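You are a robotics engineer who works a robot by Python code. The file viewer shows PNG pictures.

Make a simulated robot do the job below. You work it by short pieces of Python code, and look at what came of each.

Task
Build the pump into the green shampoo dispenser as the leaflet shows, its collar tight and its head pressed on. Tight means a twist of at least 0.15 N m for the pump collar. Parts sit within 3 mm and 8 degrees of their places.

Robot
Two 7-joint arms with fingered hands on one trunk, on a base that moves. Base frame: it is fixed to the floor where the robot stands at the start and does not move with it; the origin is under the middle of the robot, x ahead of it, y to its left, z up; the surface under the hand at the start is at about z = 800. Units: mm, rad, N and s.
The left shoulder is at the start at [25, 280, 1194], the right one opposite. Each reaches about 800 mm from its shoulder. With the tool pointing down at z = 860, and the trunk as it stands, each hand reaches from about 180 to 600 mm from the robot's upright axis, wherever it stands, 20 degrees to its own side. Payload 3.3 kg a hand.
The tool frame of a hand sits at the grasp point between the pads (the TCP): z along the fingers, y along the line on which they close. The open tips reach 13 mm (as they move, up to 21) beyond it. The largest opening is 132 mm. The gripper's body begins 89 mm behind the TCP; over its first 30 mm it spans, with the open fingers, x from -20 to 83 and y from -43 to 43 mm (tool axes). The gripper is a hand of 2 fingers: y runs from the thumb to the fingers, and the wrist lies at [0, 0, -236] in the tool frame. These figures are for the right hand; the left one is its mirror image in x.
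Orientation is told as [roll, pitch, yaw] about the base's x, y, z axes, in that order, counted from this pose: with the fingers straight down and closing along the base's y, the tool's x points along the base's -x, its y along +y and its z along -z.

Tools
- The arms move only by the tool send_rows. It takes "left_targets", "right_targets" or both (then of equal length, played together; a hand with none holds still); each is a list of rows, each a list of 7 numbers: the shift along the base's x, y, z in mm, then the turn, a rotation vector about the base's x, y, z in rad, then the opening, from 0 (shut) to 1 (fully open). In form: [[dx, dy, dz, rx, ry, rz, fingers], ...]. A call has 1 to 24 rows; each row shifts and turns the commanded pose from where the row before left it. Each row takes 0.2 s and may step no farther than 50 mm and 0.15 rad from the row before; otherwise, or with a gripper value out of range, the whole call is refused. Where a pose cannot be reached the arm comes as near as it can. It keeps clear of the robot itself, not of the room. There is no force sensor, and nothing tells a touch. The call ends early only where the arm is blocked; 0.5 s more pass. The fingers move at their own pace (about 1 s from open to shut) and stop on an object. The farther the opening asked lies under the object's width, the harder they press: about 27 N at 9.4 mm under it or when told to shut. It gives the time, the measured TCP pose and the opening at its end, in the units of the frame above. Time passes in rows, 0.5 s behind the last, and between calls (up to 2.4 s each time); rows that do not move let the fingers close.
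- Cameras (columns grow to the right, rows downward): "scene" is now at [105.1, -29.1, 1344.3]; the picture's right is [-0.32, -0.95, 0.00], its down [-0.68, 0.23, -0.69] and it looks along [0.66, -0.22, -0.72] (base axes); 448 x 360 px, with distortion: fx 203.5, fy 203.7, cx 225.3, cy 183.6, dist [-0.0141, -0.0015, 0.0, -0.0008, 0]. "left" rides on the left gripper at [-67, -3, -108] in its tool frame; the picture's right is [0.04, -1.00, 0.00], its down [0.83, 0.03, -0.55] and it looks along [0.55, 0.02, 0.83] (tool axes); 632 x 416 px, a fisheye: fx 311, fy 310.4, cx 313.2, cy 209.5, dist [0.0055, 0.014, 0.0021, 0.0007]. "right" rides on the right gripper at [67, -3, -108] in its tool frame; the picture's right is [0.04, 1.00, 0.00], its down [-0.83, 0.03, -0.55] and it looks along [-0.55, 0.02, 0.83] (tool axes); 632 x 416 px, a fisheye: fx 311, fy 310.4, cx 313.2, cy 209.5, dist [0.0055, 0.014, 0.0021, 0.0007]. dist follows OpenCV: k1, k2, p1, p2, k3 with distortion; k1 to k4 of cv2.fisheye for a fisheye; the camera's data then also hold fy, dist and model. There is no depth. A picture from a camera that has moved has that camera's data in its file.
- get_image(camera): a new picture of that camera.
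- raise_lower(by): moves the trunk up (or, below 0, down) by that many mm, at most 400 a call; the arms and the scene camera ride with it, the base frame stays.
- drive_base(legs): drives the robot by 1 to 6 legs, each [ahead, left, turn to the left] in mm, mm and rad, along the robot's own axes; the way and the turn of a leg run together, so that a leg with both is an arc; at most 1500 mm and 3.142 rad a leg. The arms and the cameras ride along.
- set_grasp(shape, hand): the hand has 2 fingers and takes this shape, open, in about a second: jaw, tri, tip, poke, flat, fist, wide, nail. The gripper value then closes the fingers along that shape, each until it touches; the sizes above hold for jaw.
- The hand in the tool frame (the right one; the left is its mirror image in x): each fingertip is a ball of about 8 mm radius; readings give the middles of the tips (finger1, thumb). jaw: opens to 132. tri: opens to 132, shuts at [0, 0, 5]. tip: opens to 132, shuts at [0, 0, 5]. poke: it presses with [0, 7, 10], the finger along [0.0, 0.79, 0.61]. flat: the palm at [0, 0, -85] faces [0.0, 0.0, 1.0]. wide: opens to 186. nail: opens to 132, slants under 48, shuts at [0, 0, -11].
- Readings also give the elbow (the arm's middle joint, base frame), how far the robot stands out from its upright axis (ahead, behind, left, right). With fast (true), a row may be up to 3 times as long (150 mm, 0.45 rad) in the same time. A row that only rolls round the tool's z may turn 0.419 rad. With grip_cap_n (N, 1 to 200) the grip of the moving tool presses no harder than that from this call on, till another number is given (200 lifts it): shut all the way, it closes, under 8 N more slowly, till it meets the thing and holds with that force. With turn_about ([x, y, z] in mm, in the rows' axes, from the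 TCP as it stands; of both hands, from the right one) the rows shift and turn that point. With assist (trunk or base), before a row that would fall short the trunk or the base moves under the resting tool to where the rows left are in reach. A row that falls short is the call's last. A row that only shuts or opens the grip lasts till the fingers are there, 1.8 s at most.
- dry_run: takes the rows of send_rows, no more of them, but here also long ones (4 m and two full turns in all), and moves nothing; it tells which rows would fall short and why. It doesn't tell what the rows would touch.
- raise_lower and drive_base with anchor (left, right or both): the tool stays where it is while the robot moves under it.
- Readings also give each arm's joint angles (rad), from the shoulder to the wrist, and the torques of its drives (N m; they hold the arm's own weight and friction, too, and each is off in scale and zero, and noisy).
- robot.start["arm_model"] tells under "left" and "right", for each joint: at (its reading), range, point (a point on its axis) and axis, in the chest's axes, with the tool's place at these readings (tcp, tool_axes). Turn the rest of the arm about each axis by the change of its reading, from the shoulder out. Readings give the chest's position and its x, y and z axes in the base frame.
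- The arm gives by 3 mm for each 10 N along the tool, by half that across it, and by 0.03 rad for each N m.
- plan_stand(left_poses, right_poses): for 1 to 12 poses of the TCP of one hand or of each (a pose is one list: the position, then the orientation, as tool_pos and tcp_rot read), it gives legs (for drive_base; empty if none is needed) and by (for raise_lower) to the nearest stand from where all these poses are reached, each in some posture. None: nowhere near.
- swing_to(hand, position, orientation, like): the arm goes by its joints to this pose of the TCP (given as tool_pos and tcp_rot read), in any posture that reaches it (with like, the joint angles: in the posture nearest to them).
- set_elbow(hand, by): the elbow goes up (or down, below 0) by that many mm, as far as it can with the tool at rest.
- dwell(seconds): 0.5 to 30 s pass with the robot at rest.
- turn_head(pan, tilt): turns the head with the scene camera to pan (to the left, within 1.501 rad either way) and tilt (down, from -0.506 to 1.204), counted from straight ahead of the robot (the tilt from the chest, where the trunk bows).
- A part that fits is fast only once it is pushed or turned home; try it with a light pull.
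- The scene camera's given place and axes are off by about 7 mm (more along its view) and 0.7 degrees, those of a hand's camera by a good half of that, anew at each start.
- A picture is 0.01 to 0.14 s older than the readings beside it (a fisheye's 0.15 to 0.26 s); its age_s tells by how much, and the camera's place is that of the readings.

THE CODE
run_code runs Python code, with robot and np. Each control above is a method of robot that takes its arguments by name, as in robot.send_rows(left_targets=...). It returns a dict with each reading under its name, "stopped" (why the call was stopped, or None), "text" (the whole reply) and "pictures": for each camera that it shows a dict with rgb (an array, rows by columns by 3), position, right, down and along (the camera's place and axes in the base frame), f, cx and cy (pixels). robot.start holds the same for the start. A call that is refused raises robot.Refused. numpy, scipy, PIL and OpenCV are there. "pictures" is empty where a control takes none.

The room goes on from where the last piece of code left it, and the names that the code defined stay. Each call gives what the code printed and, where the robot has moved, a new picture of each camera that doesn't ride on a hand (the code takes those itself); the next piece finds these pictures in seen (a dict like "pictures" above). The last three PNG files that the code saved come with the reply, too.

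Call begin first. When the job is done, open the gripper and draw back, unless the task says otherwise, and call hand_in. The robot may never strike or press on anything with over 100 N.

Request:
begin()

```text
The code runs in /workdir/runs/start0.
clock: 0.0
left_tool_pos: [401.3, 82.9, 1139.8]
left_tcp_rot: [0.001, 0.0, 0.0]
left_gripper_width: 131.8
left_shape: jaw
left_fingertips: [[-0.2, 73.7, 5.5], [0.2, -75.4, 4.8]]
left_joint angles: [2.463, -0.143, -2.096, 1.131, -1.456, 1.033, -2.051]
left_joint torques: [11.99, 5.31, 3.72, -3.17, -0.29, 0.1, -0.11]
left_elbow: [220.4, 218.0, 1402.3]
right_tool_pos: [424.6, -374.4, 1094.5]
right_tcp_rot: [0.001, 0.001, 0.0]
right_gripper_width: 131.9
right_shape: jaw
right_fingertips: [[0.5, 74.0, 4.5], [-0.1, -74.4, 5.3]]
right_joint angles: [2.337, -0.202, 2.033, 1.379, 1.463, 0.756, 2.098]
right_joint torques: [13.46, -0.73, -2.98, -3.01, 0.02, 0.07, 0.01]
right_elbow: [246.4, -247.0, 1380.0]
trunk travel left (down, up): [-475.0, 286.0]
robot x, y, heading: [-0.1, 2.8, 0.002]
stands out: [492.0, 280.0, 338.0, 459.0]
chest position: [10.6, -1.5, 1192.5]
chest axes: [[0.9996, 0.0, -0.0298], [0.0, 1.0, 0.001], [0.0298, -0.001, 0.9996]]
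head pan, tilt: [-0.328, 0.801]
at 0 s; pictures: scene
```

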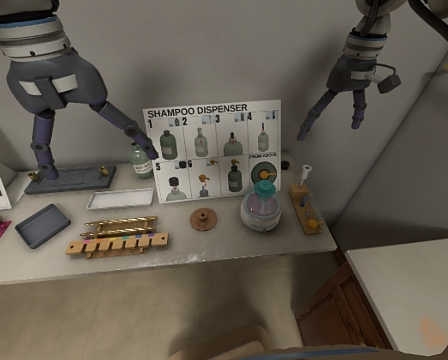

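```python
from PIL import Image
import cv2, json
print(robot.start.keys())
print(robot.start['text'] if 'text' in robot.start else '')
print(robot.start['arm_model'])
def save(p,name,scale=1,crop=None):
    im=Image.fromarray(np.asarray(p['rgb']).astype(np.uint8))
    if crop: im=im.crop(crop)
    if scale!=1: im=im.resize((int(im.width*scale),int(im.height*scale)),Image.LANCZOS)
    im.save(name)
P={}
for c in ['scene','left','right']:
    r=robot.get_image(camera=c)
    P[c]=r['pictures'][c]
    print({k:v for k,v in P[c].items() if k!='rgb'})
save(P['scene'],'s.png',3)
save(P['left'],'l.png',2)
save(P['right'],'r.png',2)
```

```text
dict_keys(['stopped', 'text', 'clock', 'left_tool_pos', 'left_tcp_rot', 'left_gripper_width', 'left_shape', 'left_fingertips', 'left_joint angles', 'left_joint torques', 'left_elbow', 'right_tool_pos', 'right_tcp_rot', 'right_gripper_width', 'right_shape', 'right_fingertips', 'right_joint angles', 'right_joint torques', 'right_elbow', 'trunk travel left (down, up)', 'robot x, y, heading', 'stands out', 'chest position', 'chest axes', 'head pan, tilt', 'pictures', 'arm_model'])
clock: 0.0
left_tool_pos: [401.3, 82.9, 1139.8]
left_tcp_rot: [0.001, 0.0, 0.0]
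left_gripper_width: 131.8
left_shape: jaw
left_fingertips: [[-0.2, 73.7, 5.5], [0.2, -75.4, 4.8]]
left_joint angles: [2.463, -0.143, -2.096, 1.131, -1.456, 1.033, -2.051]
left_joint torques: [11.99, 5.31, 3.72, -3.17, -0.29, 0.1, -0.11]
left_elbow: [220.4, 218.0, 1402.3]
right_tool_pos: [424.6, -374.4, 1094.5]
right_tcp_rot: [0.001, 0.001, 0.0]
right_gripper_width: 131.9
right_shape: jaw
right_fingertips: [[0.5, 74.0, 4.5], [-0.1, -74.4, 5.3]]
right_joint angles: [2.337, -0.202, 2.033, 1.379, 1.463, 0.756, 2.098]
right_joint torques: [13.46, -0.73, -2.98, -3.01, 0.02, 0.07, 0.01]
right_elbow: [246.4, -247.0, 1380.0]
trunk travel left (down, up): [-475.0, 286.0]
robot x, y, heading: [-0.1, 2.8, 0.002]
stands out: [492.0, 280.0, 338.0, 459.0]
chest position: [10.6, -1.5, 1192.5]
chest axes: [[0.9996, 0.0, -0.0298], [0.0, 1.0, 0.001], [0.0298, -0.001, 0.9996]]
head pan, tilt: [-0.328, 0.801]
{'left': {'at': [2.46231, -0.14277, -2.09597, 1.13028, -1.45526, 1.03289, -2.05129], 'range': [[-1.15192, 2.96706], [-0.40143, 2.56563], [-2.56563, 2.56563], [0.03491, 2.51327], [-1.46608, 1.46608], [-2.00713, 2.00713], [-3.00197, 3.00197]], 'point': [[15.3, 215.4, 0.7], [15.3, 281.4, 0.6], [69.3, 269.1, 68.1], [204.4, 216.0, 214.0], [325.0, 57.3, 230.8], [380.1, 85.3, 196.3], [381.9, 85.3, 141.3]], 'axis': [[0.0, -1.0, 0.001], [-0.7805, 0.0007, 0.6252], [-0.6188, 0.1416, -0.7727], [0.7199, 0.4958, -0.4857], [-0.4257, -0.2374, -0.8732], [-0.4616, 0.887, -0.0161], [-0.0331, 0.0009, 0.9995]], 'slides': [False, False, False, False, False, False, False], 'tcp': [387.9, 85.1, -39.9], 'tool_axes': [[-0.9995, 0.0005, -0.0331], [0.0005, 1.0, -0.0009], [0.0331, -0.0009, -0.9995]]}, 'right': {'at': [2.33647, -0.20333, 2.03401, 1.37846, 1.46189, 0.75573, 2.09771], 'range': [[-1.15192, 2.96706], [-0.40143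, 2.56563], [-2.56563, 2.56563], [0.03491, 2.51327], [-1.46608, 1.46608], [-2.00713, 2.00713], [-3.00197, 3.00197]], 'point': [[15.3, -212.9, 1.1], [15.3, -279.0, 1.2], [76.7, -261.3, 60.7], [232.6, -244.8, 194.0], [362.0, -397.1, 202.0], [405.6, -372.7, 151.9], [407.4, -372.7, 97.0]], 'axis': [[0.0, -1.0, 0.001], [0.6958, -0.0008, -0.7182], [0.7034, 0.2026, 0.6813], [0.5577, 0.4369, -0.7057], [0.6062, 0.3664, 0.7059], [-0.5029, 0.8642, -0.0166], [0.0326, -0.0003, -0.9995]], 'slides': [False, False, False, False, False, False, False], 'tcp': [413.3, -372.8, -84.3], 'tool_axes': [[-0.9995, -0.0004, -0.0326], [-0.0004, 1.0, -0.0003], [0.0326, -0.0003, -0.9995]]}}
{'position': array([ 105.1,  -29.1, 1344.3]), 'right': array([-3.218e-01, -9.468e-01,  3.000e-04]), 'down': array([-0.683 ,  0.2319, -0.6926]), 'along': array([ 0.6557, -0.2231, -0.7213]), 'f': 203.5, 'cx': 225.3, 'cy': 183.6, 'fy': 203.7, 'dist': array([-0.0141, -0.0015,  0.    , -0.0008,  0.    ]), 'model': 'radial', 'age_s': 0.028}
{'position': array([ 467.6,   79.9, 1246.9]), 'right': array([-4.210e-02, -9.991e-01, -8.000e-04]), 'down': array([-0.8321,  0.0345,  0.5537]), 'along': array([-0.5531,  0.0239, -0.8328]), 'f': 311.0, 'cx': 313.2, 'cy': 209.5, 'fy': 310.4, 'dist': array([0.0055, 0.014 , 0.0021, 0.0007]), 'model': 'fisheye', 'age_s': 0.181}
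{'position': array([ 357.4, -378.5, 1201.9]), 'right': array([-0.0409,  0.9991,  0.0016]), 'down': array([0.8327, 0.0332, 0.5526]), 'along': array([ 0.5521,  0.024 , -0.8334]), 'f': 311.0, 'cx': 313.2, 'cy': 209.5, 'fy': 310.4, 'dist': array([0.0055, 0.014 , 0.0021, 0.0007]), 'model': 'fisheye', 'age_s': 0.206}
at 0 s; pictures: s.png, l.png, r.png
```

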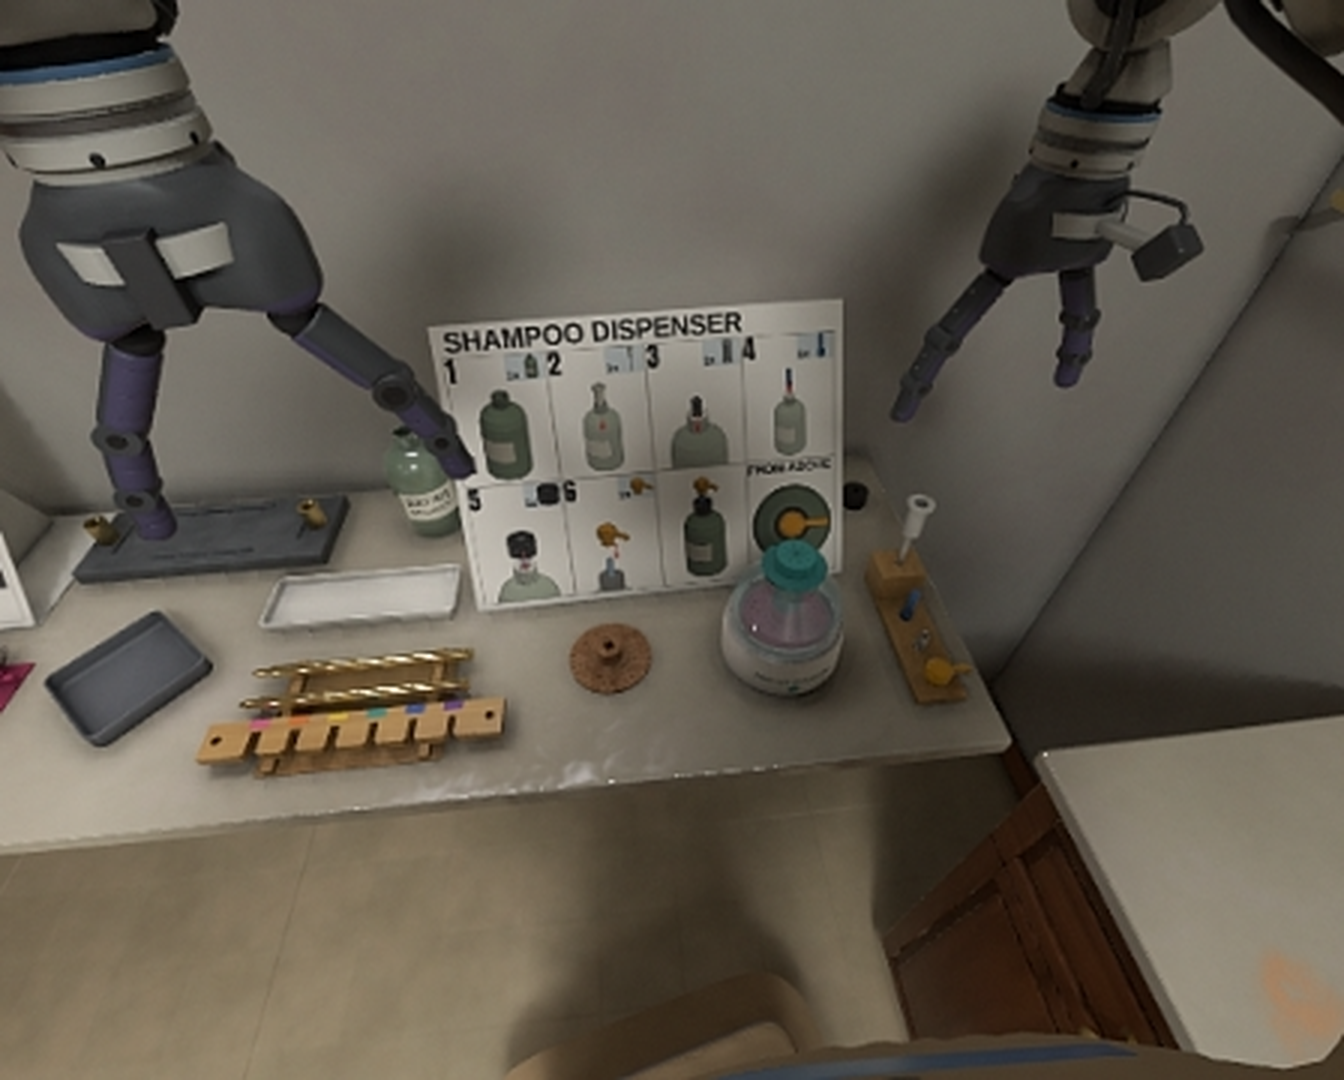

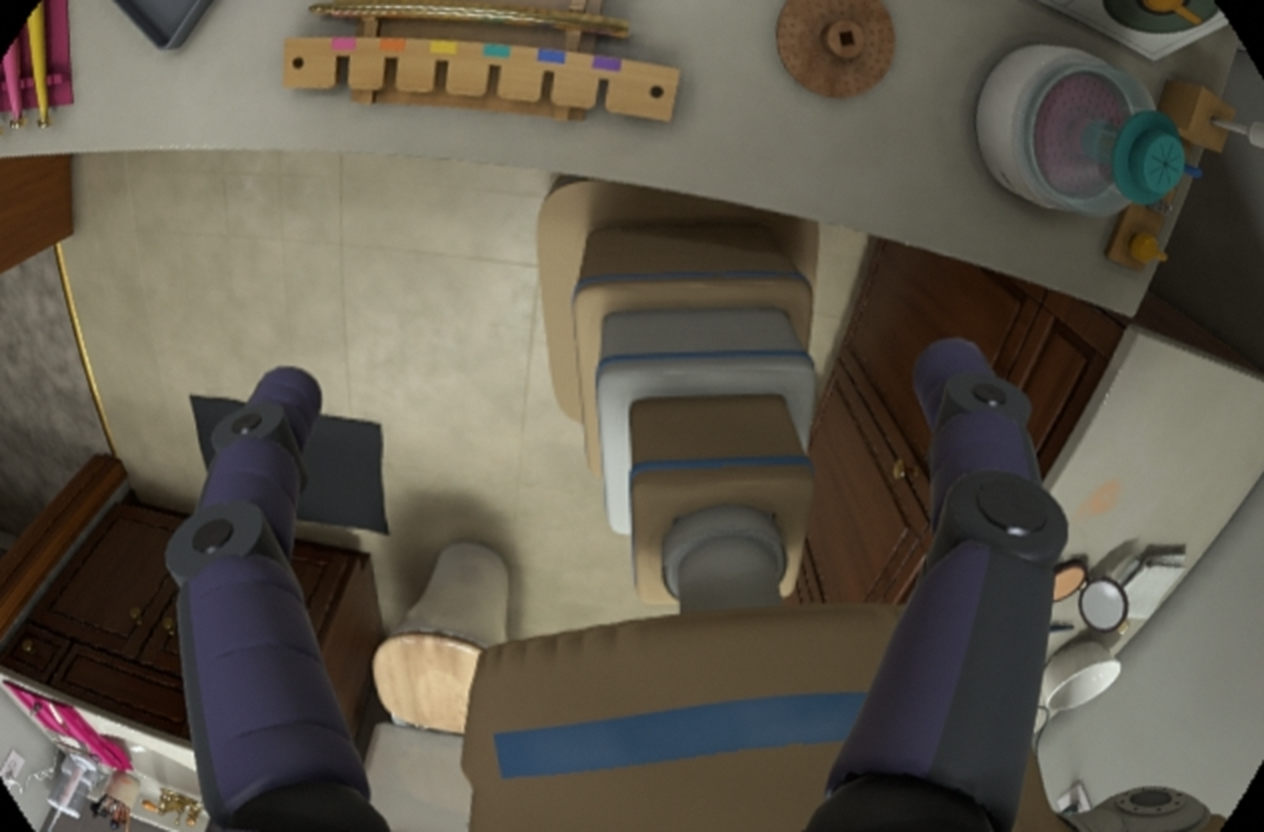

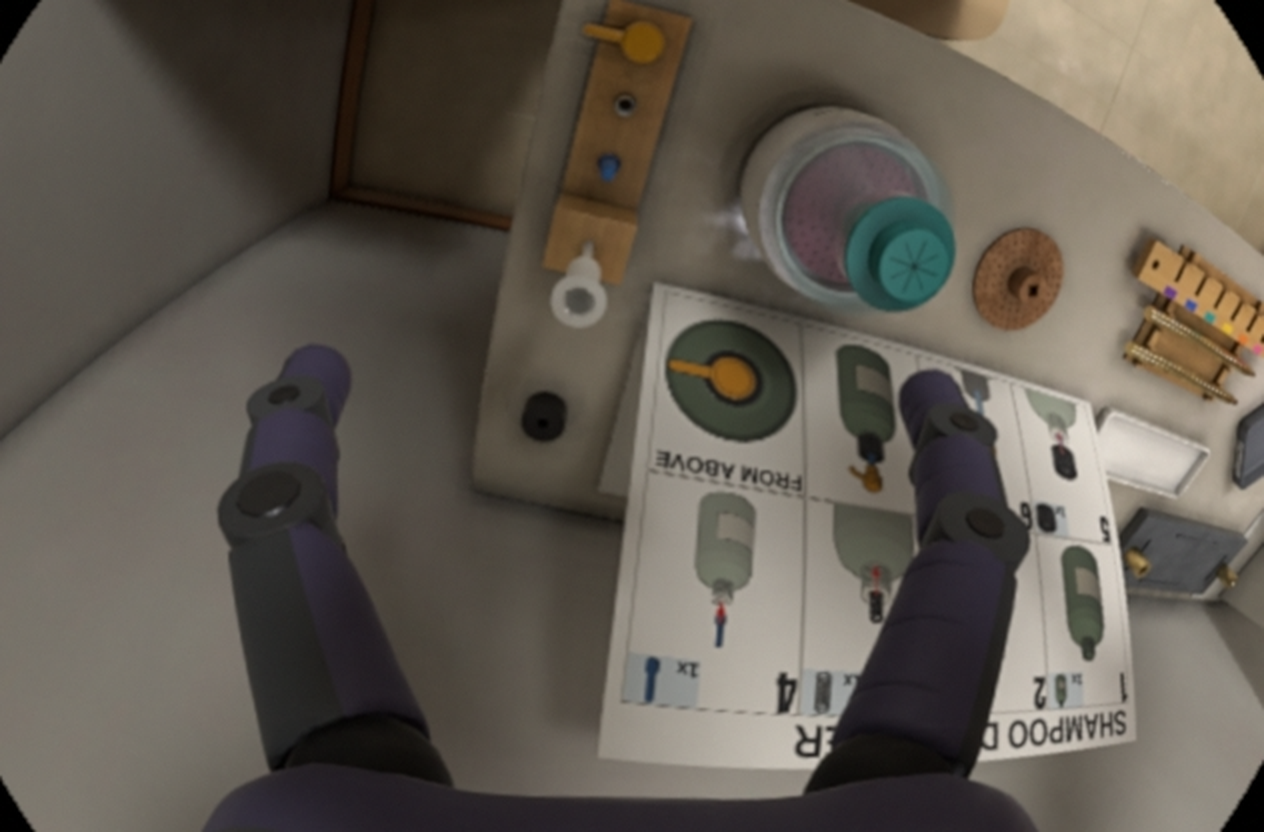

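```python
from scipy.spatial.transform import Rotation as Rot
def ray(p,u,v):
    K=np.array([[p['f'],0,p['cx']],[0,p['fy'],p['cy']],[0,0,1.]])
    pt=np.array([[[u,v]]],float)
    if p['model']=='fisheye':
        x=(u-p['cx'])/p['f']; y=(v-p['cy'])/p['fy']; td=np.hypot(x,y); k=p['dist']; t=td
        for _ in range(20):
            f=t*(1+k[0]*t**2+k[1]*t**4+k[2]*t**6+k[3]*t**8)-td
            df=1+3*k[0]*t**2+5*k[1]*t**4+7*k[2]*t**6+9*k[3]*t**8
            t-=f/df
        d=np.array([x/td*np.sin(t),y/td*np.sin(t),np.cos(t)]) if td>1e-9 else np.array([0,0,1.])
    else:
        n=cv2.undistortPoints(pt,K,np.array(p['dist'],float))[0,0]; d=np.array([n[0],n[1],1.])
    w=d[0]*p['right']+d[1]*p['down']+d[2]*p['along']
    return np.array(p['position'],float),w/np.linalg.norm(w)
def proj(p,X):
    X=np.asarray(X,float)-p['position']
    x,y,z=X@p['right'],X@p['down'],X@p['along']
    if p['model']=='fisheye':
        r=np.hypot(x,y); t=np.arctan2(r,z); k=p['dist']
        td=t*(1+k[0]*t**2+k[1]*t**4+k[2]*t**6+k[3]*t**8)
        s=td/np.maximum(r,1e-9)
        return np.stack([p['cx']+p['f']*x*s,p['cy']+p['fy']*y*s],-1)
    a,b=x/z,y/z; k1,k2,p1,p2,k3=p['dist']; r2=a*a+b*b; s=1+k1*r2+k2*r2**2+k3*r2**3
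    return np.stack([p['cx']+p['f']*(a*s+2*p1*a*b+p2*(r2+2*a*a)),p['cy']+p['fy']*(b*s+p1*(r2+2*b*b)+2*p2*a*b)],-1)
def onz(p,u,v,z):
    o,d=ray(p,u,v); return o+d*(z-o[2])/d[2]
def tri(obs):
    A=np.zeros((3,3));b=np.zeros(3);rs=[]
    for p,u,v in obs:
        o,d=ray(p,u,v);M=np.eye(3)-np.outer(d,d);A+=M;b+=M@o;rs.append((o,M))
    X=np.linalg.solve(A,b)
    return X,[round(float(np.linalg.norm(M@(X-o))),1) for o,M in rs]
np.set_printoptions(precision=1,suppress=True)
def S(u,v): return (P['scene'],(u+.5)/3-.5,(v+.5)/3-.5)
def L(u,v): return (P['left'],(u+.5)/2-.5,(v+.5)/2-.5)
def R(u,v): return (P['right'],(u+.5)/2-.5,(v+.5)/2-.5)
print('head',tri([S(938,668),L(1146,245),R(643,40)]))
print('spring top',tri([S(925,635),R(625,104)]))
print('piston top',tri([S(915,594),R(608,170)]))
print('body top',tri([S(921,503),R(579,299)]))
print('collar top',tri([S(856,489),R(543,422)]))
print('teal top',tri([S(797,554),L(1164,164),R(914,266)]))
print('disc top',tri([S(609,645),L(846,38),R(1033,289)]))
print('leaf TR',tri([S(842,299),R(599,757)]))
print('leaf TL',tri([S(428,327),R(1136,739)]))
print('leaf BL',tri([S(479,611),R(1090,402)]))
print('table corner',tri([S(1010,748),L(1134,316)]))
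print('table back corner',tri([S(872,455),R(474,488)]))
print('bottle base',onz(*S(438,525),800), 'neck',[onz(*S(402,432),z) for z in (900,950,1000)])
```

```text
head (array([ 346.2, -375.8,  823.5]), [11.0, 5.7, 7.0])
spring top (array([ 378.9, -382.2,  839.9]), [8.2, 8.2])
piston top (array([ 415. , -389.2,  860.9]), [7.1, 7.1])
body top (array([ 456.7, -397.2,  949.1]), [5.8, 5.8])
collar top (array([ 588. , -426.5,  852.9]), [4.3, 4.3])
teal top (array([ 434.7, -247.5,  944.5]), [8.3, 5.1, 5.3])
disc top (array([480.2, -72.6, 819.2]), [9.1, 6.5, 3.8])
leaf TR (array([ 622.8, -380. , 1078.5]), [2.1, 2.1])
leaf TL (array([ 719.4,   17.4, 1067.7]), [1.3, 1.3])
leaf BL (array([575.3,  43.5, 814.5]), [3.1, 3.1])
table corner (array([ 260.9, -432.6,  775.5]), [1.0, 1.0])
table back corner (array([ 641.2, -479.2,  857.9]), [7.2, 7.2])
bottle base [744.6  79.4 800. ] neck [array([815. ,  91.3, 900. ]), array([735.1,  77.8, 950. ]), array([ 655.3,   64.2, 1000. ])]
at 0 s; pictures: none, as the robot has not moved
```

```python
views=[]
for pan,tilt in [(0.15,0.7),(0.8,0.7),(-1.1,0.7)]:
    r=robot.turn_head(pan=pan,tilt=tilt)
    p=robot.get_image(camera='scene')['pictures']['scene']
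    views.append(p)
for i,p in enumerate(views): save(p,f'v{i}.png',3)
```

```text
at 5 s; pictures: scene, v0.png, v1.png, v2.png
```

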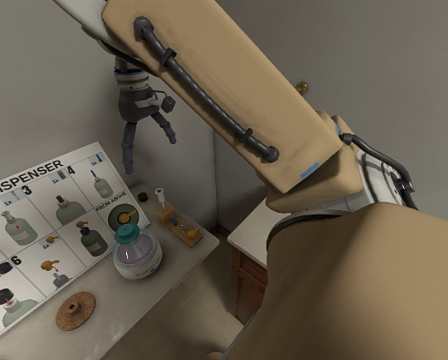

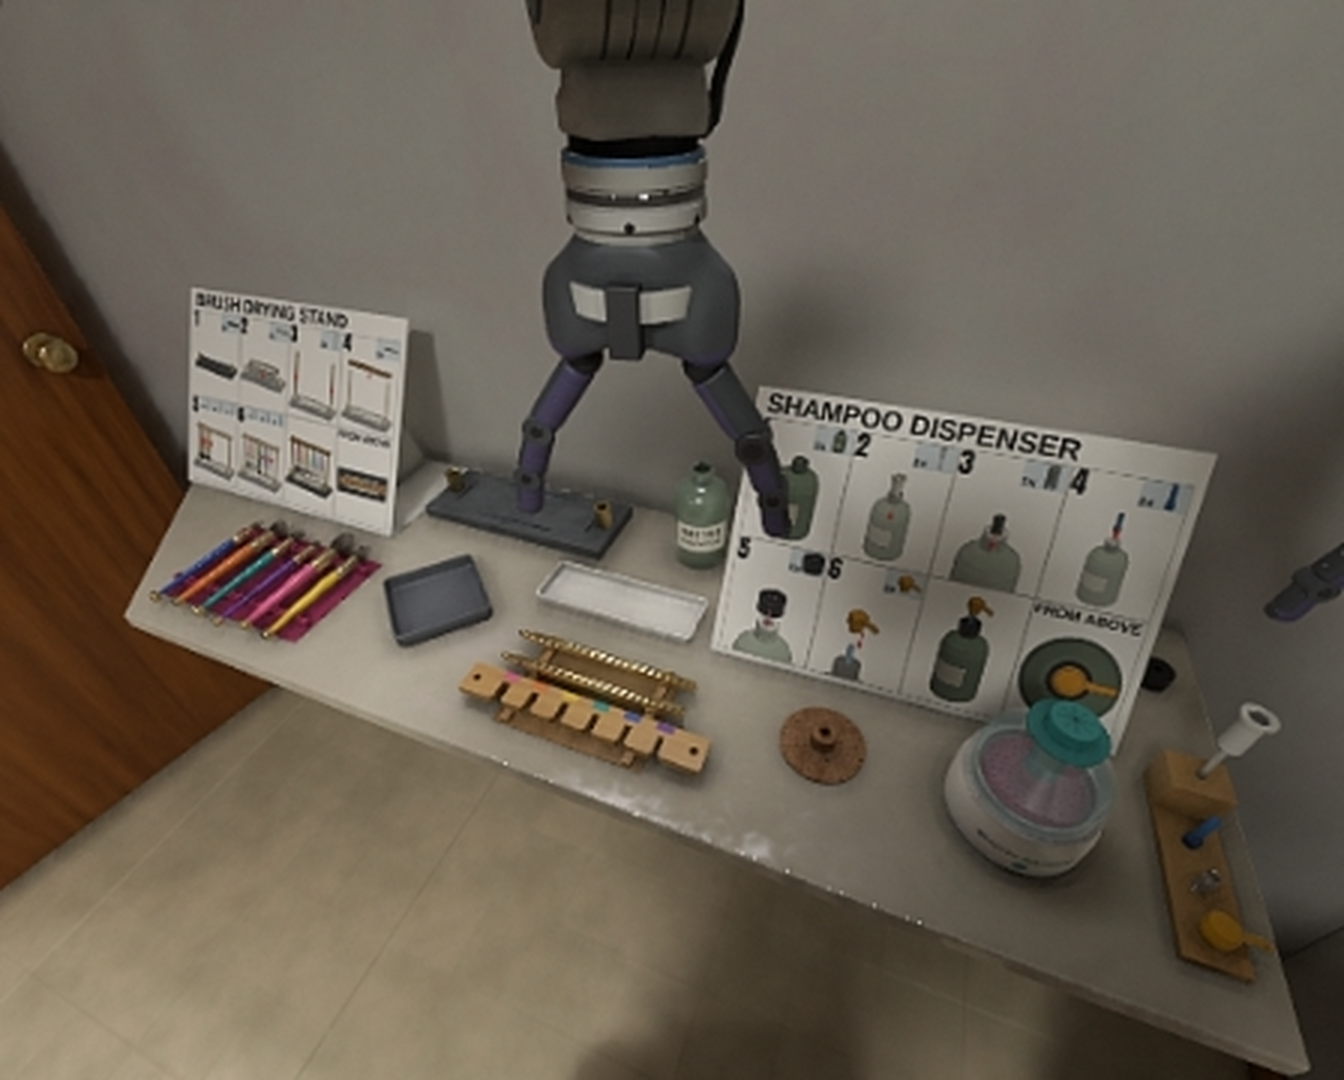

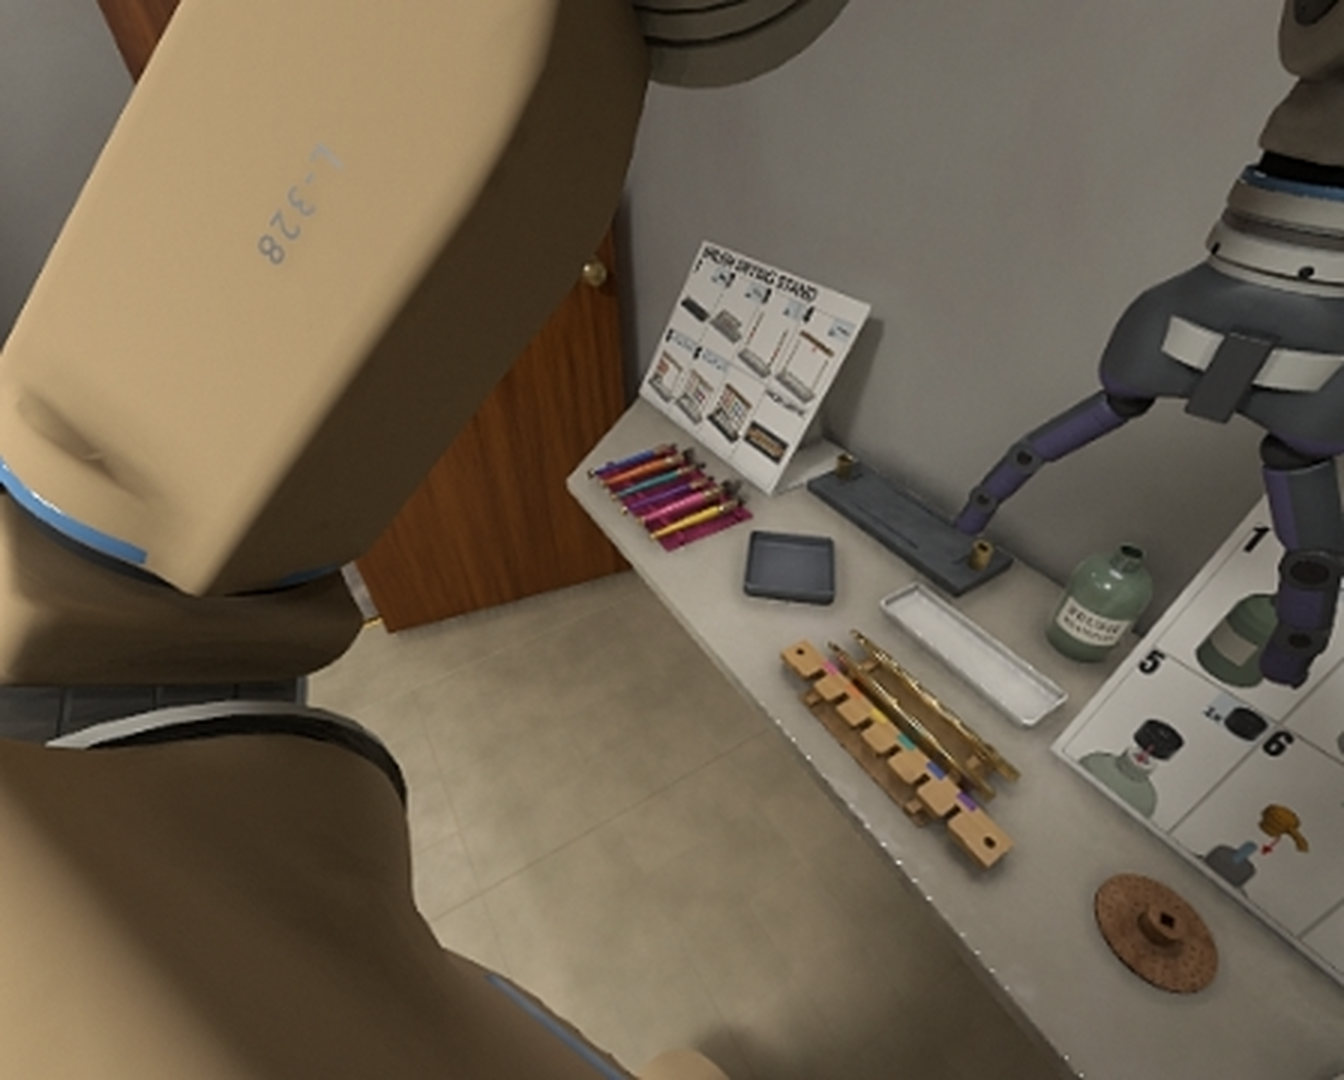

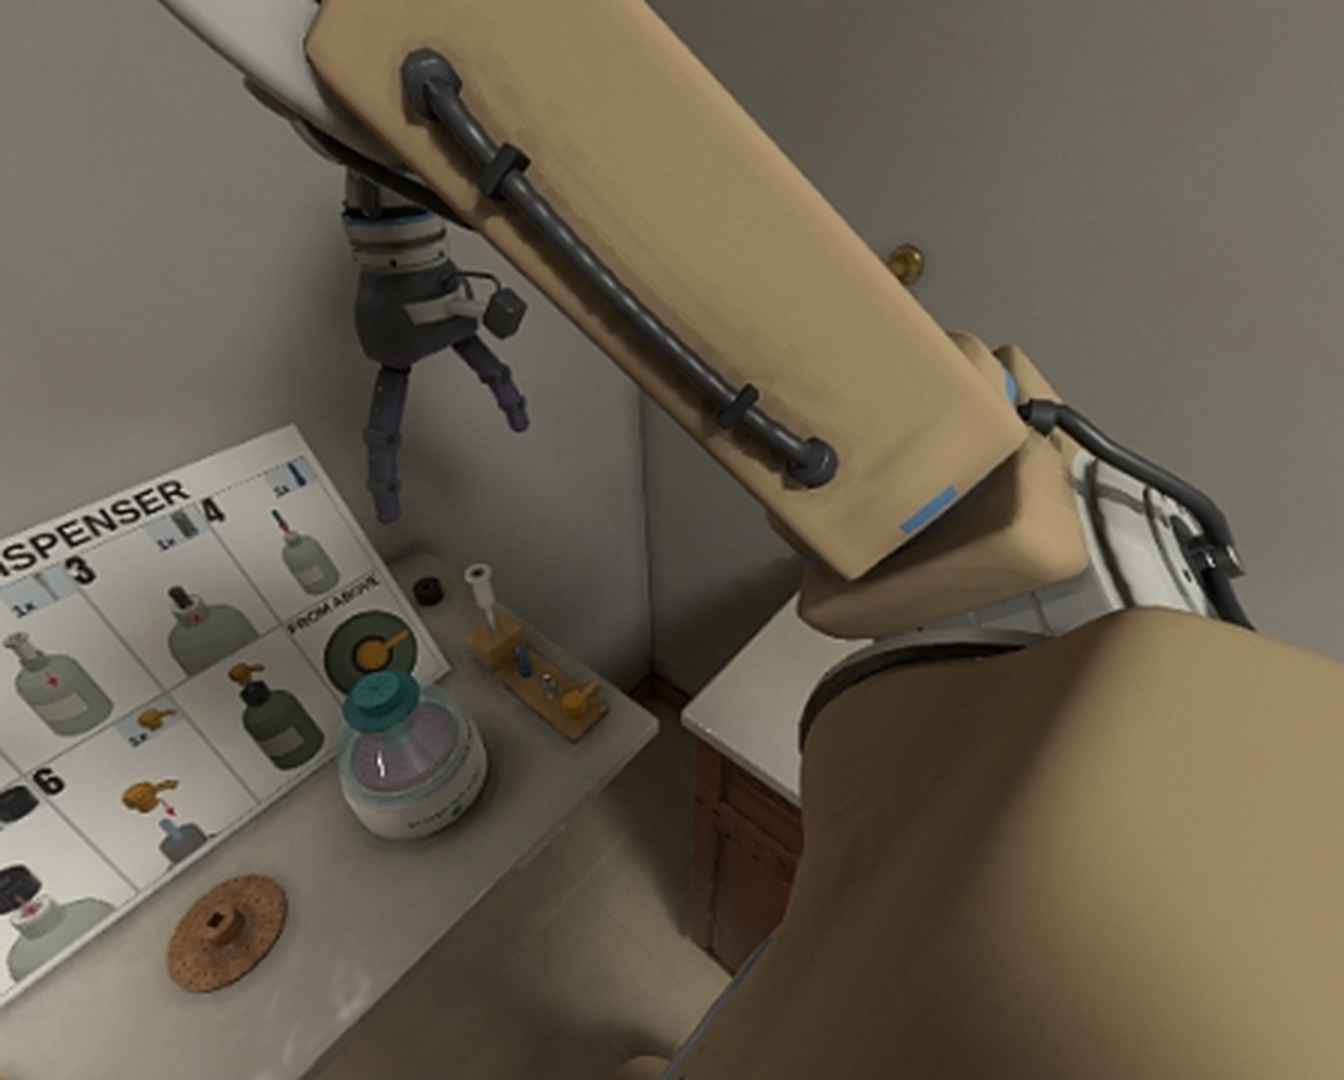

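```python
import time
R0=np.array([[-1,0,0],[0,1,0],[0,0,-1.]])
def rpy2R(rpy): return Rot.from_euler('xyz',rpy).as_matrix()@R0
def R2rpy(Rm): return Rot.from_matrix(Rm@R0.T).as_euler('xyz')
ST={}
def upd(r):
    for k,v in r.items():
        if k not in('pictures',): ST[k]=v
    if r.get('stopped'): print('STOPPED:',r['stopped'])
    return r
def pose(h): return np.array(ST[h+'_tool_pos'],float),rpy2R(ST[h+'_tcp_rot'])
GR={'left':1.0,'right':1.0}
def mkrows(dp,drv,g,step=30,rstep=0.12):
    n=int(max(1,np.ceil(np.linalg.norm(dp)/step),np.ceil(np.linalg.norm(drv)/rstep)))
    return [[*map(float,np.array(dp)/n),*map(float,np.array(drv)/n),float(g)] for _ in range(n)]
def send(h,rows,**kw):
    for i in range(0,len(rows),24):
        r=upd(robot.send_rows(**{h+'_targets':rows[i:i+24]},**kw))
        if r.get('stopped'): break
    GR[h]=rows[-1][6]
    return r
def show(h):
    print(h,np.round(ST[h+'_tool_pos'],1),[round(x,3) for x in ST[h+'_tcp_rot']],'w',ST[h+'_gripper_width'],'q',ST[h+'_joint angles'],'elb',ST[h+'_elbow'])
def rows_to(h,pos=None,rpy=None,g=None,step=30,rstep=0.12,Rm=None):
    p,Rc=pose(h)
    dp=np.zeros(3) if pos is None else np.array(pos,float)-p
    if rpy is not None: Rm=rpy2R(rpy)
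    drv=np.zeros(3) if Rm is None else Rot.from_matrix(Rm@Rc.T).as_rotvec()
    return mkrows(dp,drv,GR[h] if g is None else g,step,rstep)
def goto(h,pos=None,rpy=None,g=None,step=30,rstep=0.12,Rm=None,quiet=False,**kw):
    r=send(h,rows_to(h,pos,rpy,g,step,rstep,Rm),**kw)
    if not quiet: show(h)
    return r
def rel(h,dp,drv=(0,0,0),g=None,step=30,rstep=0.12,quiet=False,**kw):
    r=send(h,mkrows(np.array(dp,float),np.array(drv,float),GR[h] if g is None else g,step,rstep),**kw)
    if not quiet: show(h)
    return r
def dry(h,pos=None,rpy=None,Rm=None):
    r=robot.dry_run(**{h+'_targets':rows_to(h,pos,rpy,None,45,0.14,Rm)[:24]})
    print(r['text'])
PICS=[]
def snap(c):
    r=upd(robot.get_image(camera=c)); p=dict(r['pictures'][c]); p['cam']=c
    if c!='scene': p['tp'],p['tR']=pose(c); p['tips']=np.array(ST[c+'_fingertips'])
    p['base']=list(ST['robot x, y, heading']); p['id']=len(PICS); PICS.append(p); return p
r=upd(robot.turn_head(pan=-0.2,tilt=0.75))
print(r['text'])
r=robot.get_image(camera='right'); print(r.keys()); print(r['text'])
dry('right',[470,-230,1060],[0,-0.4,-0.22])
```

```text
clock: 6.6
left_tool_pos: [401.7, 83.0, 1140.2]
left_tcp_rot: [0.001, 0.002, 0.0]
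left_gripper_width: 131.8
left_shape: jaw
left_fingertips: [[-0.2, 73.7, 5.5], [0.2, -75.4, 4.8]]
left_joint angles: [2.464, -0.148, -2.105, 1.124, -1.456, 1.04, -2.058]
left_joint torques: [11.85, 5.42, 3.75, -3.15, -0.29, 0.1, -0.1]
left_elbow: [221.3, 211.8, 1399.9]
right_tool_pos: [424.5, -374.4, 1094.7]
right_tcp_rot: [0.002, 0.001, 0.0]
right_gripper_width: 131.9
right_shape: jaw
right_fingertips: [[0.5, 74.0, 4.5], [-0.1, -74.4, 5.3]]
right_joint angles: [2.337, -0.201, 2.035, 1.375, 1.463, 0.757, 2.1]
right_joint torques: [13.77, -0.81, -3.46, -3.02, 0.06, -0.04, 0.06]
right_elbow: [249.6, -248.5, 1378.1]
trunk travel left (down, up): [-475.0, 286.0]
robot x, y, heading: [-0.1, 2.8, 0.002]
stands out: [493.0, 280.0, 338.0, 459.0]
chest position: [10.6, -1.5, 1192.5]
chest axes: [[0.9996, 0.0, -0.0298], [0.0, 1.0, 0.001], [0.0298, -0.001, 0.9996]]
head pan, tilt: [-0.201, 0.749]
dict_keys(['stopped', 'text', 'taken', 'pictures'])
taken
right hand would fall short: row 3, 4 (row 3: the arm would meet the robot's body; short by 40.0 mm and 0.122 rad; another posture of the arm reaches the last pose; with assist the robot looks for a place from which the rows are in reach)
right fingertips at the last pose, as now bent (base frame): [[487.0, -158.0, 1055.0], [455.0, -302.0, 1055.0]]
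at 7 s; pictures: scene
```

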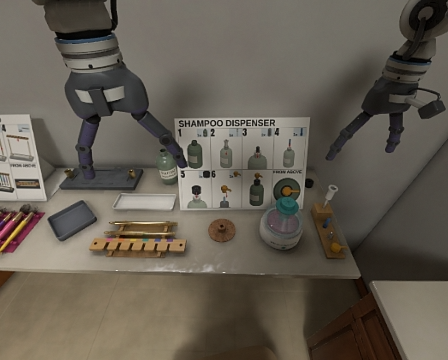

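```python
goto('left',[400,300,1140],[0,0,0])
r=upd(robot.raise_lower(by=120)); show('left'); show('right'); print(ST['chest position'],ST['chest axes'])
dry('right',[470,-230,1090],[0,-0.4,-0.22])
dry('right',[470,-280,1090],[0,-0.3,-0.22])
```

```text
left [ 396.   302.  1138.9] [0.001, 0.002, 0.0] w 131.8 q [2.662, 0.382, -2.438, 1.56, -1.309, 0.948, -2.281] elb [177.5, 372.5, 1425.6]
left [ 398.1  301.1 1259.5] [-0.001, -0.002, -0.001] w 131.8 q [2.574, 0.4, -2.334, 1.492, -1.44, 0.895, -2.353] elb [186.5, 376.2, 1535.1]
right [ 424.7 -374.6 1213.4] [0.001, 0.003, 0.0] w 131.9 q [2.311, -0.187, 2.051, 1.349, 1.461, 0.766, 2.117] elb [247.2, -252.6, 1501.7]
[6.8, -0.0, 1313.7] [[1.0, 0.0, -0.0093], [0.0, 1.0, -0.0002], [0.0093, 0.0002, 1.0]]
right hand would fall short: row 3, 4, 5 (row 3: the arm would meet the robot's body; short by 39.0 mm and 0.087 rad; another posture of the arm reaches the last pose; with assist the robot looks for a place from which the rows are in reach)
right fingertips at the last pose, as now bent (base frame): [[487.0, -158.0, 1087.0], [455.0, -302.0, 1087.0]]
right hand would fall short: row 3, 4 (row 3: the arm would meet the robot's body; short by 27.0 mm and 0.07 rad; another posture of the arm reaches the last pose; with assist the robot looks for a place from which the rows are in reach)
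right fingertips at the last pose, as now bent (base frame): [[486.0, -207.0, 1086.0], [454.0, -352.0, 1086.0]]
at 11 s; pictures: scene
```

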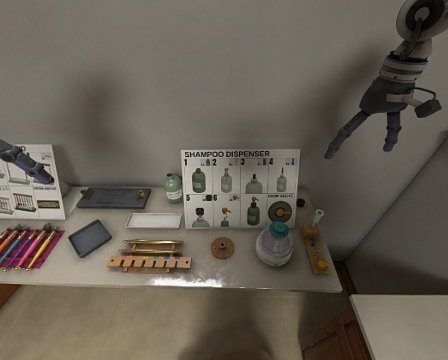

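```python
from scipy.optimize import least_squares
AM=robot.start['arm_model']
def fk_chest(h,q,full=False):
    m=AM[h]; Rm=np.eye(3); t=np.zeros(3); pts=[]
    for i in range(7):
        a=np.array(m['axis'][i]);a/=np.linalg.norm(a);p=np.array(m['point'][i])
        pts.append(Rm@p+t)
        Ri=Rot.from_rotvec(a*(q[i]-m['at'][i])).as_matrix()
        t=Rm@(p-Ri@p)+t; Rm=Rm@Ri
    P_=Rm@np.array(m['tcp'])+t; RR=Rm@np.array(m['tool_axes']).T
    return (P_,RR,np.array(pts)) if full else (P_,RR)
def chest(): return np.array(ST['chest position']),np.array(ST['chest axes']).T
def fk(h,q,ch=None):
    c,C=ch or chest(); p,Rm,pts=fk_chest(h,q,True); return c+C@p,C@Rm,c+pts@C.T
def ik(h,pos,Rm,q0,ch=None,wq=0.5,qref=None):
    rg=np.array(AM[h]['range']); qref=np.array(q0 if qref is None else qref)
    def f(q):
        p,RR,_=fk(h,q,ch)
        return np.r_[p-pos,300*Rot.from_matrix(RR@Rm.T).as_rotvec(),wq*(q-qref)]
    s=least_squares(f,np.clip(q0,rg[:,0]+.04,rg[:,1]-.04),bounds=(rg[:,0]+.03,rg[:,1]-.03),max_nfev=60)
    return s.x,np.linalg.norm(s.fun[:6])
def margin(h,q):
    rg=np.array(AM[h]['range']); return np.minimum(q-rg[:,0],rg[:,1]-q)
def postures(h,pos,rpy=None,Rm=None,n=25,ch=None,seed=0):
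    if Rm is None: Rm=rpy2R(rpy)
    rg=np.array(AM[h]['range']); g=np.random.default_rng(seed); out=[]
    for i in range(n):
        q,e=ik(h,np.array(pos,float),Rm,g.uniform(rg[:,0],rg[:,1]),ch)
        if e<2: out.append(q)
    out.sort(key=lambda q:-margin(h,q).min())
    return out
def pq(h,q,ch=None): print([round(float(x),2) for x in q],'m',round(float(margin(h,q).min()),2),'elb',fk(h,q,ch)[2][3])
for h in('left','right'):
    p,Rm,pts=fk(h,ST[h+'_joint angles']); print(p,R2rpy(Rm)*100,pts)
    print(fk(h,np.zeros(7)))
t=time.time()
for q in postures('right',[470,-230,1090],[0,-0.4,-0.22]): pq('right',q)
print(time.time()-t)
```

```text
[ 394.1  301.8 1262. ] [-0.2 -0.6 -0.2] [[  22.1  215.4 1314.2]
 [  22.1  281.4 1314.1]
 [  65.7  315.5 1381.6]
 [ 188.3  376.3 1535.4]
 [ 353.3  263.5 1542.5]
 [ 392.8  302.2 1498.3]
 [ 393.1  302.1 1443.3]]
(array([ 17.8, 280.4, 517.9]), array([[ 0.,  1., -0.],
       [ 1., -0., -0.],
       [-0., -0., -1.]]), array([[  22.1,  215.4, 1314.2],
       [  22.1,  281.4, 1314.2],
       [  21.7,  281.4, 1226.8],
       [  48.9,  281. , 1022.8],
       [  19.5,  280.8,  825. ],
       [  19.1,  280.7,  754.2],
       [  18.8,  280.6,  699.2]]))
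[ 420.9 -373.1 1216.3] [0.1 0.1 0.1] [[  22.1 -212.9 1314.7]
 [  22.1 -279.  1314.8]
 [  85.8 -262.7 1372.3]
 [ 246.6 -249.3 1500. ]
 [ 379.3 -399.  1503.6]
 [ 421.1 -373.4 1452.6]
 [ 421.1 -373.3 1397.7]]
(array([  17.9, -279.9,  518.5]), array([[-0.,  1., -0.],
       [ 1.,  0., -0.],
       [-0., -0., -1.]]), array([[  22.1, -212.9, 1314.7],
       [  22.1, -279. , 1314.8],
       [  21.7, -279.1, 1227.4],
       [  48.9, -279.4, 1023.5],
       [  19.6, -279.6,  825.6],
       [  19.2, -279.7,  754.9],
       [  18.9, -279.8,  699.9]]))
[1.89, 0.48, -1.77, 1.81, -1.44, -0.15, 1.54] m 0.03 elb [ 282.  -388.5 1392.7]
[1.89, 0.48, -1.77, 1.81, -1.44, -0.15, 1.54] m 0.03 elb [ 282.  -388.5 1392.6]
[2.34, 0.2, -2.54, 1.91, -0.72, 0.1, 1.76] m 0.03 elb [ 246.8 -320.8 1497.4]
3.3088326454162598
at 11 s; pictures: none, as the robot has not moved
```

```python
def chz(z): return (np.array([5,0,z]),np.eye(3))
def scan(h,pos,rpy,ch,n=10):
    qs=postures(h,pos,rpy,ch=ch,n=n)
    seen_=[]
    for q in qs:
        key=(np.sign(q[2]),np.sign(q[4]),np.sign(q[5]))
        if key in seen_: continue
        seen_.append(key); pq(h,q,ch)
for z in (1250,1350,1450):
    for pos in ([346,-376,820],[457,-397,1040],[588,-426,815],[400,-80,960],[400,-80,1100]):
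        print('--',z,pos); scan('right',pos,[0,0,0],chz(z))
```

```text
-- 1250 [346, -376, 820]
[1.17, 0.95, -1.51, 1.67, -1.33, -0.25, 0.68] m 0.14 elb [ 198.6 -499.2 1178.4]
[1.77, -0.12, 2.54, 1.78, 0.62, 0.03, 1.57] m 0.03 elb [ 310.  -261.4 1287.5]
-- 1250 [457, -397, 1040]
[2.04, 0.62, -2.16, 1.19, -1.44, 0.46, 0.49] m 0.03 elb [ 251.4 -428.1 1350.8]
-- 1250 [588, -426, 815]
-- 1250 [400, -80, 960]
[2.0, -0.07, -2.23, 1.51, -0.9, 0.47, 1.59] m 0.33 elb [ 290.  -237.1 1356.5]
-- 1250 [400, -80, 1100]
[2.13, -0.01, -1.86, 1.32, -1.44, 0.62, 1.3] m 0.03 elb [ 270.5 -247.3 1399.4]
-- 1350 [346, -376, 820]
[0.17, 0.04, 0.45, 1.44, -0.64, -1.63, -1.38] m 0.37 elb [  96.7 -303.8 1069.9]
[0.81, 0.8, -1.27, 1.32, -1.16, -0.41, 0.35] m 0.31 elb [ 187.1 -469.9 1205.2]
[1.44, -0.09, 2.54, 1.45, 0.59, -0.02, 1.72] m 0.03 elb [ 306.7 -270.3 1292. ]
-- 1350 [457, -397, 1040]
[1.67, 0.69, -1.82, 1.14, -1.44, 0.15, 0.44] m 0.03 elb [ 261.7 -443.3 1368.5]
-- 1350 [588, -426, 815]
-- 1350 [400, -80, 960]
[1.81, -0.19, -2.48, 1.4, -0.64, 0.38, 1.66] m 0.08 elb [ 300.1 -208.2 1398.8]
[1.38, 0.01, -1.64, 1.16, -1.44, -0.14, 1.15] m 0.03 elb [ 306.5 -253.1 1296.7]
-- 1350 [400, -80, 1100]
[1.83, 0.03, -1.76, 1.39, -1.44, 0.29, 1.35] m 0.03 elb [ 303.6 -259.5 1421.4]
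-- 1450 [346, -376, 820]
[0.28, 0.31, -0.03, 0.86, -0.66, -1.06, -1.03] m 0.71 elb [ 125.8 -366.3 1192.6]
[0.45, -0.13, 0.69, 0.83, 0.74, -0.99, -2.82] m 0.18 elb [ 167.6 -259.6 1199.2]
-- 1450 [457, -397, 1040]
[0.59, 0.12, 0.35, 1.25, -0.34, -1.87, -1.6] m 0.14 elb [ 204.4 -323.9 1228.3]
[0.61, 0.2, -0.02, 1.2, 0.62, -1.88, -2.27] m 0.13 elb [ 207.2 -337.  1233.7]
[1.27, 0.62, -1.39, 0.86, -1.41, -0.18, 0.2] m 0.05 elb [ 263.4 -426.1 1381.8]
[1.7, 0.02, 2.54, 1.19, 0.67, 0.44, 1.78] m 0.03 elb [ 311.4 -302.  1468. ]
-- 1450 [588, -426, 815]
-- 1450 [400, -80, 960]
[0.65, -0.16, -0.37, 0.86, -1.17, -1.46, -0.01] m 0.24 elb [ 216.  -221.9 1241.4]
[1.48, -0.24, -2.54, 1.08, -0.66, 0.31, 1.51] m 0.03 elb [ 296.7 -195.5 1404. ]
-- 1450 [400, -80, 1100]
[1.97, -0.21, -2.54, 1.5, -0.53, 0.46, 1.75] m 0.03 elb [ 288.5 -203.2 1540. ]
[1.52, 0.02, -1.69, 1.27, -1.44, -0.01, 1.25] m 0.03 elb [ 311.5 -257.2 1433.9]
at 11 s; pictures: none, as the robot has not moved
```

```python
r=upd(robot.raise_lower(by=125)); show('left'); show('right'); print(ST['chest position'],ST['chest axes'],ST['trunk travel left (down, up)'])
q,e=ik('right',np.array([480,-300,1200.]),rpy2R([0,-0.5,0]),[0.6,0.2,0,1.3,0,-1.4,-1.57]); pq('right',q); print(e)
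q2,e=ik('left',np.array([480,300,1200.]),rpy2R([0,-0.5,0]),[0.6,0.2,0,1.3,0,-1.4,-1.57]); pq('left',q2); print(e)
scan('left',[480,300,1200],[0,-0.5,0],None,n=20)
print('flipped'); scan('left',[480,300,1200],[0,0.5,np.pi],None,n=20)
```

```text
left [ 397.5  301.5 1383.7] [-0.001, -0.002, -0.001] w 131.8 q [2.56, 0.401, -2.318, 1.482, -1.459, 0.887, -2.363] elb [185.4, 377.3, 1658.2]
right [ 426.  -373.4 1336. ] [0.001, 0.003, 0.0] w 131.9 q [2.306, -0.187, 2.054, 1.344, 1.459, 0.766, 2.121] elb [245.7, -253.5, 1625.4]
[4.5, 0.6, 1437.8] [[1.0, 0.0, -0.0042], [0.0, 1.0, -0.0002], [0.0042, 0.0002, 1.0]] [-720.0, 41.0]
[0.5, -0.0, 0.07, 2.0, 0.0, -1.98, -1.64] m 0.03 elb [ 184.7 -280.7 1197.3]
12.794872888836935
[0.5, 0.0, 0.06, 2.0, 0.0, -1.98, 1.51] m 0.03 elb [ 184.6  283.9 1196.6]
13.216825648517823
[1.73, 0.82, -1.64, 1.92, -1.35, -0.33, -2.07] m 0.12 elb [ 237.5  474.7 1470.8]
[-1.06, 2.42, 0.97, 1.96, -1.01, -0.21, -1.97] m 0.09 elb [ 231.6  457.8 1537.4]
flipped
[-0.9, 2.54, 0.68, 1.98, -0.78, -0.16, 1.24] m 0.03 elb [ 229.2  433.4 1575.5]
[1.63, 0.82, -1.49, 1.91, -1.44, -0.36, 1.05] m 0.03 elb [ 239.4  474.6 1453. ]
at 13 s; pictures: scene
```

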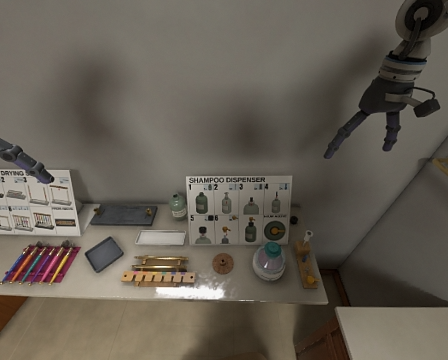

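```python
print('room corner floor',onz(*R(352,190),0), 'side wall floor',onz(*R(376,0),0),'back wall floor',onz(*R(512,216),0))
print('table corners',onz(*R(474,488),800),onz(*R(560,0),800),onz(*S(1010,745),800),onz(*S(0,850),800),onz(*S(872,455),800),onz(*S(55,517),800))
print('L front edge',onz(*L(1134,316),800),onz(*L(560,172),800),onz(*L(0,157),800))
print('side cabinet',onz(*S(1040,755),800),onz(*S(1343,718),800),onz(*S(1200,1060),800), tri([S(1040,755),L(1134,327)]))
for h,pos,rpy,q0 in [('right',[450,-280,1200],[0,-0.7,0],[0.5,0.1,0,1.9,0,-1.7,-1.57]),('left',[450,280,1200],[0,-0.7,0],[0.5,0.1,0,1.9,0,-1.7,1.57])]:
    q,e=ik(h,np.array(pos,float),rpy2R(rpy),q0); pq(h,q); print(e)
    qa=np.array(ST[h+'_joint angles'])
    for s in np.linspace(0,1,9):
        p,Rm,pts=fk(h,qa+(q-qa)*s); print(round(s,2),p,pts[3],pts[5])
```

```text
room corner floor [ 613.6 -927.2    0. ] side wall floor [ 233.5 -849.4    0. ] back wall floor [ 678.8 -591.     0. ]
table corners [ 699.5 -495.1  800. ] [ 323.3 -419.3  800. ] [ 256.2 -416.2  800. ] [451.4 463.6 800. ] [ 693.7 -530.7  800. ] [925.9 563.5 800. ]
L front edge [ 271.7 -407.3  800. ] [385.1 131.5 800. ] [502.5 688.1 800. ]
side cabinet [ 238.6 -436.4  800. ] [ 168.1 -754.   800. ] [  17.6 -385.4  800. ] (array([ 244.4, -456.1,  766.3]), [4.7, 4.7])
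[0.29, 0.02, -0.02, 2.29, 0.04, -1.88, -1.59] m 0.13 elb [ 130.8 -283.8 1168.4]
0.0006347907411370422
0.0 [ 420.1 -372.  1340.8] [ 244.3 -248.7 1624.1] [ 419.7 -371.9 1577.1]
0.12 [ 429.9 -480.3 1274.7] [ 281.2 -258.7 1568.9] [ 406.8 -441.4 1506.6]
0.25 [ 410.  -608.9 1263.7] [ 304.1 -267.  1506.9] [ 372.6 -493.5 1466.6]
0.38 [ 390.4 -706.6 1321.2] [ 312.3 -273.4 1441.2] [ 337.4 -520.4 1456.8]
0.5 [ 409.6 -728.3 1412.6] [ 305.2 -278.1 1374.8] [ 316.6 -517.4 1464.9]
0.62 [ 471.6 -661.3 1470.1] [ 282.8 -281.1 1310.8] [ 314.3 -484.9 1472.2]
0.75 [ 533.1 -531.5 1442.2] [ 245.4 -282.8 1252.7] [ 321.6 -428.  1462.4]
0.88 [ 535.1 -388.7 1333.6] [ 194.  -283.5 1204. ] [ 321.7 -355.8 1429.5]
1.0 [ 450. -280. 1200.] [ 130.8 -283.8 1168.4] [ 297.8 -279.9 1380.8]
[0.29, 0.02, -0.03, 2.29, 0.03, -1.88, 1.58] m 0.12 elb [ 131.3  288.  1168. ]
0.0006201600739112772
0.0 [ 392.4  301.8 1386.6] [ 187.7  376.9 1658.3] [ 391.   302.1 1623. ]
0.12 [ 440.1  201.8 1310.4] [ 242.5  359.4 1611.4] [ 407.3  212.3 1544.2]
0.25 [ 444.5   56.6 1270.9] [ 282.6  343.6 1551. ] [ 386.5  136.1 1485.8]
0.38 [ 419.1  -77.6 1302.4] [ 305.2  329.7 1481.4] [ 349.3   84.7 1459.4]
0.5 [ 413.9 -138.8 1391.7] [ 308.5  317.9 1407.5] [ 318.3   66.2 1460. ]
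0.62 [ 458.9  -98.  1468.7] [ 291.9  308.3 1334.1] [ 307.    83.1 1469.5]
0.75 [ 522.7   23.7 1458.7] [ 255.7  300.3 1266.3] [ 312.4  131.4 1465.4]
0.88 [ 534.7  169.2 1348.9] [ 201.2  293.8 1209.2] [ 316.8  201.5 1434.6]
1.0 [ 450.  280. 1200.] [ 131.3  288.  1168. ] [ 297.8  280.1 1380.8]
at 13 s; pictures: none, as the robot has not moved
```

```python
def swing(h,pos,rpy,q0):
    q,e=ik(h,np.array(pos,float),rpy2R(rpy),q0); pq(h,q); print('ik err',e)
    try:
        r=upd(robot.swing_to(hand=h,position=list(map(float,pos)),orientation=list(map(float,rpy)),like=[float(x) for x in q]))
    except robot.Refused as ex: print('refused',ex); return None
    show(h); return r
swing('right',[450,-300,1200],[0,-0.7,0],[0.5,0.1,0,1.9,0,-1.7,-1.57])
swing('left',[480,280,1200],[0,-0.7,0],[0.5,0.1,0,1.9,0,-1.7,1.57])
a=snap('right'); b=snap('left'); save(a,'r.png',2); save(b,'l.png',2)
```

```text
[0.3, -0.01, 0.07, 2.28, 0.07, -1.88, -1.7] m 0.12 elb [ 131.8 -279.2 1168.7]
ik err 0.0008878537045263055
refused it found no way there; nothing moved
[0.37, 0.02, -0.02, 2.17, 0.03, -1.83, 1.57] m 0.18 elb [ 150.6  286.  1176.7]
ik err 0.0004429005707659388
left [ 479.9  279.3 1199.1] [-0.007, -0.698, 0.004] w 131.8 q [0.36, 0.028, -0.033, 2.187, 0.063, -1.845, 1.553] elb [148.5, 288.5, 1175.5]
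at 19 s; pictures: scene, r.png, l.png
```

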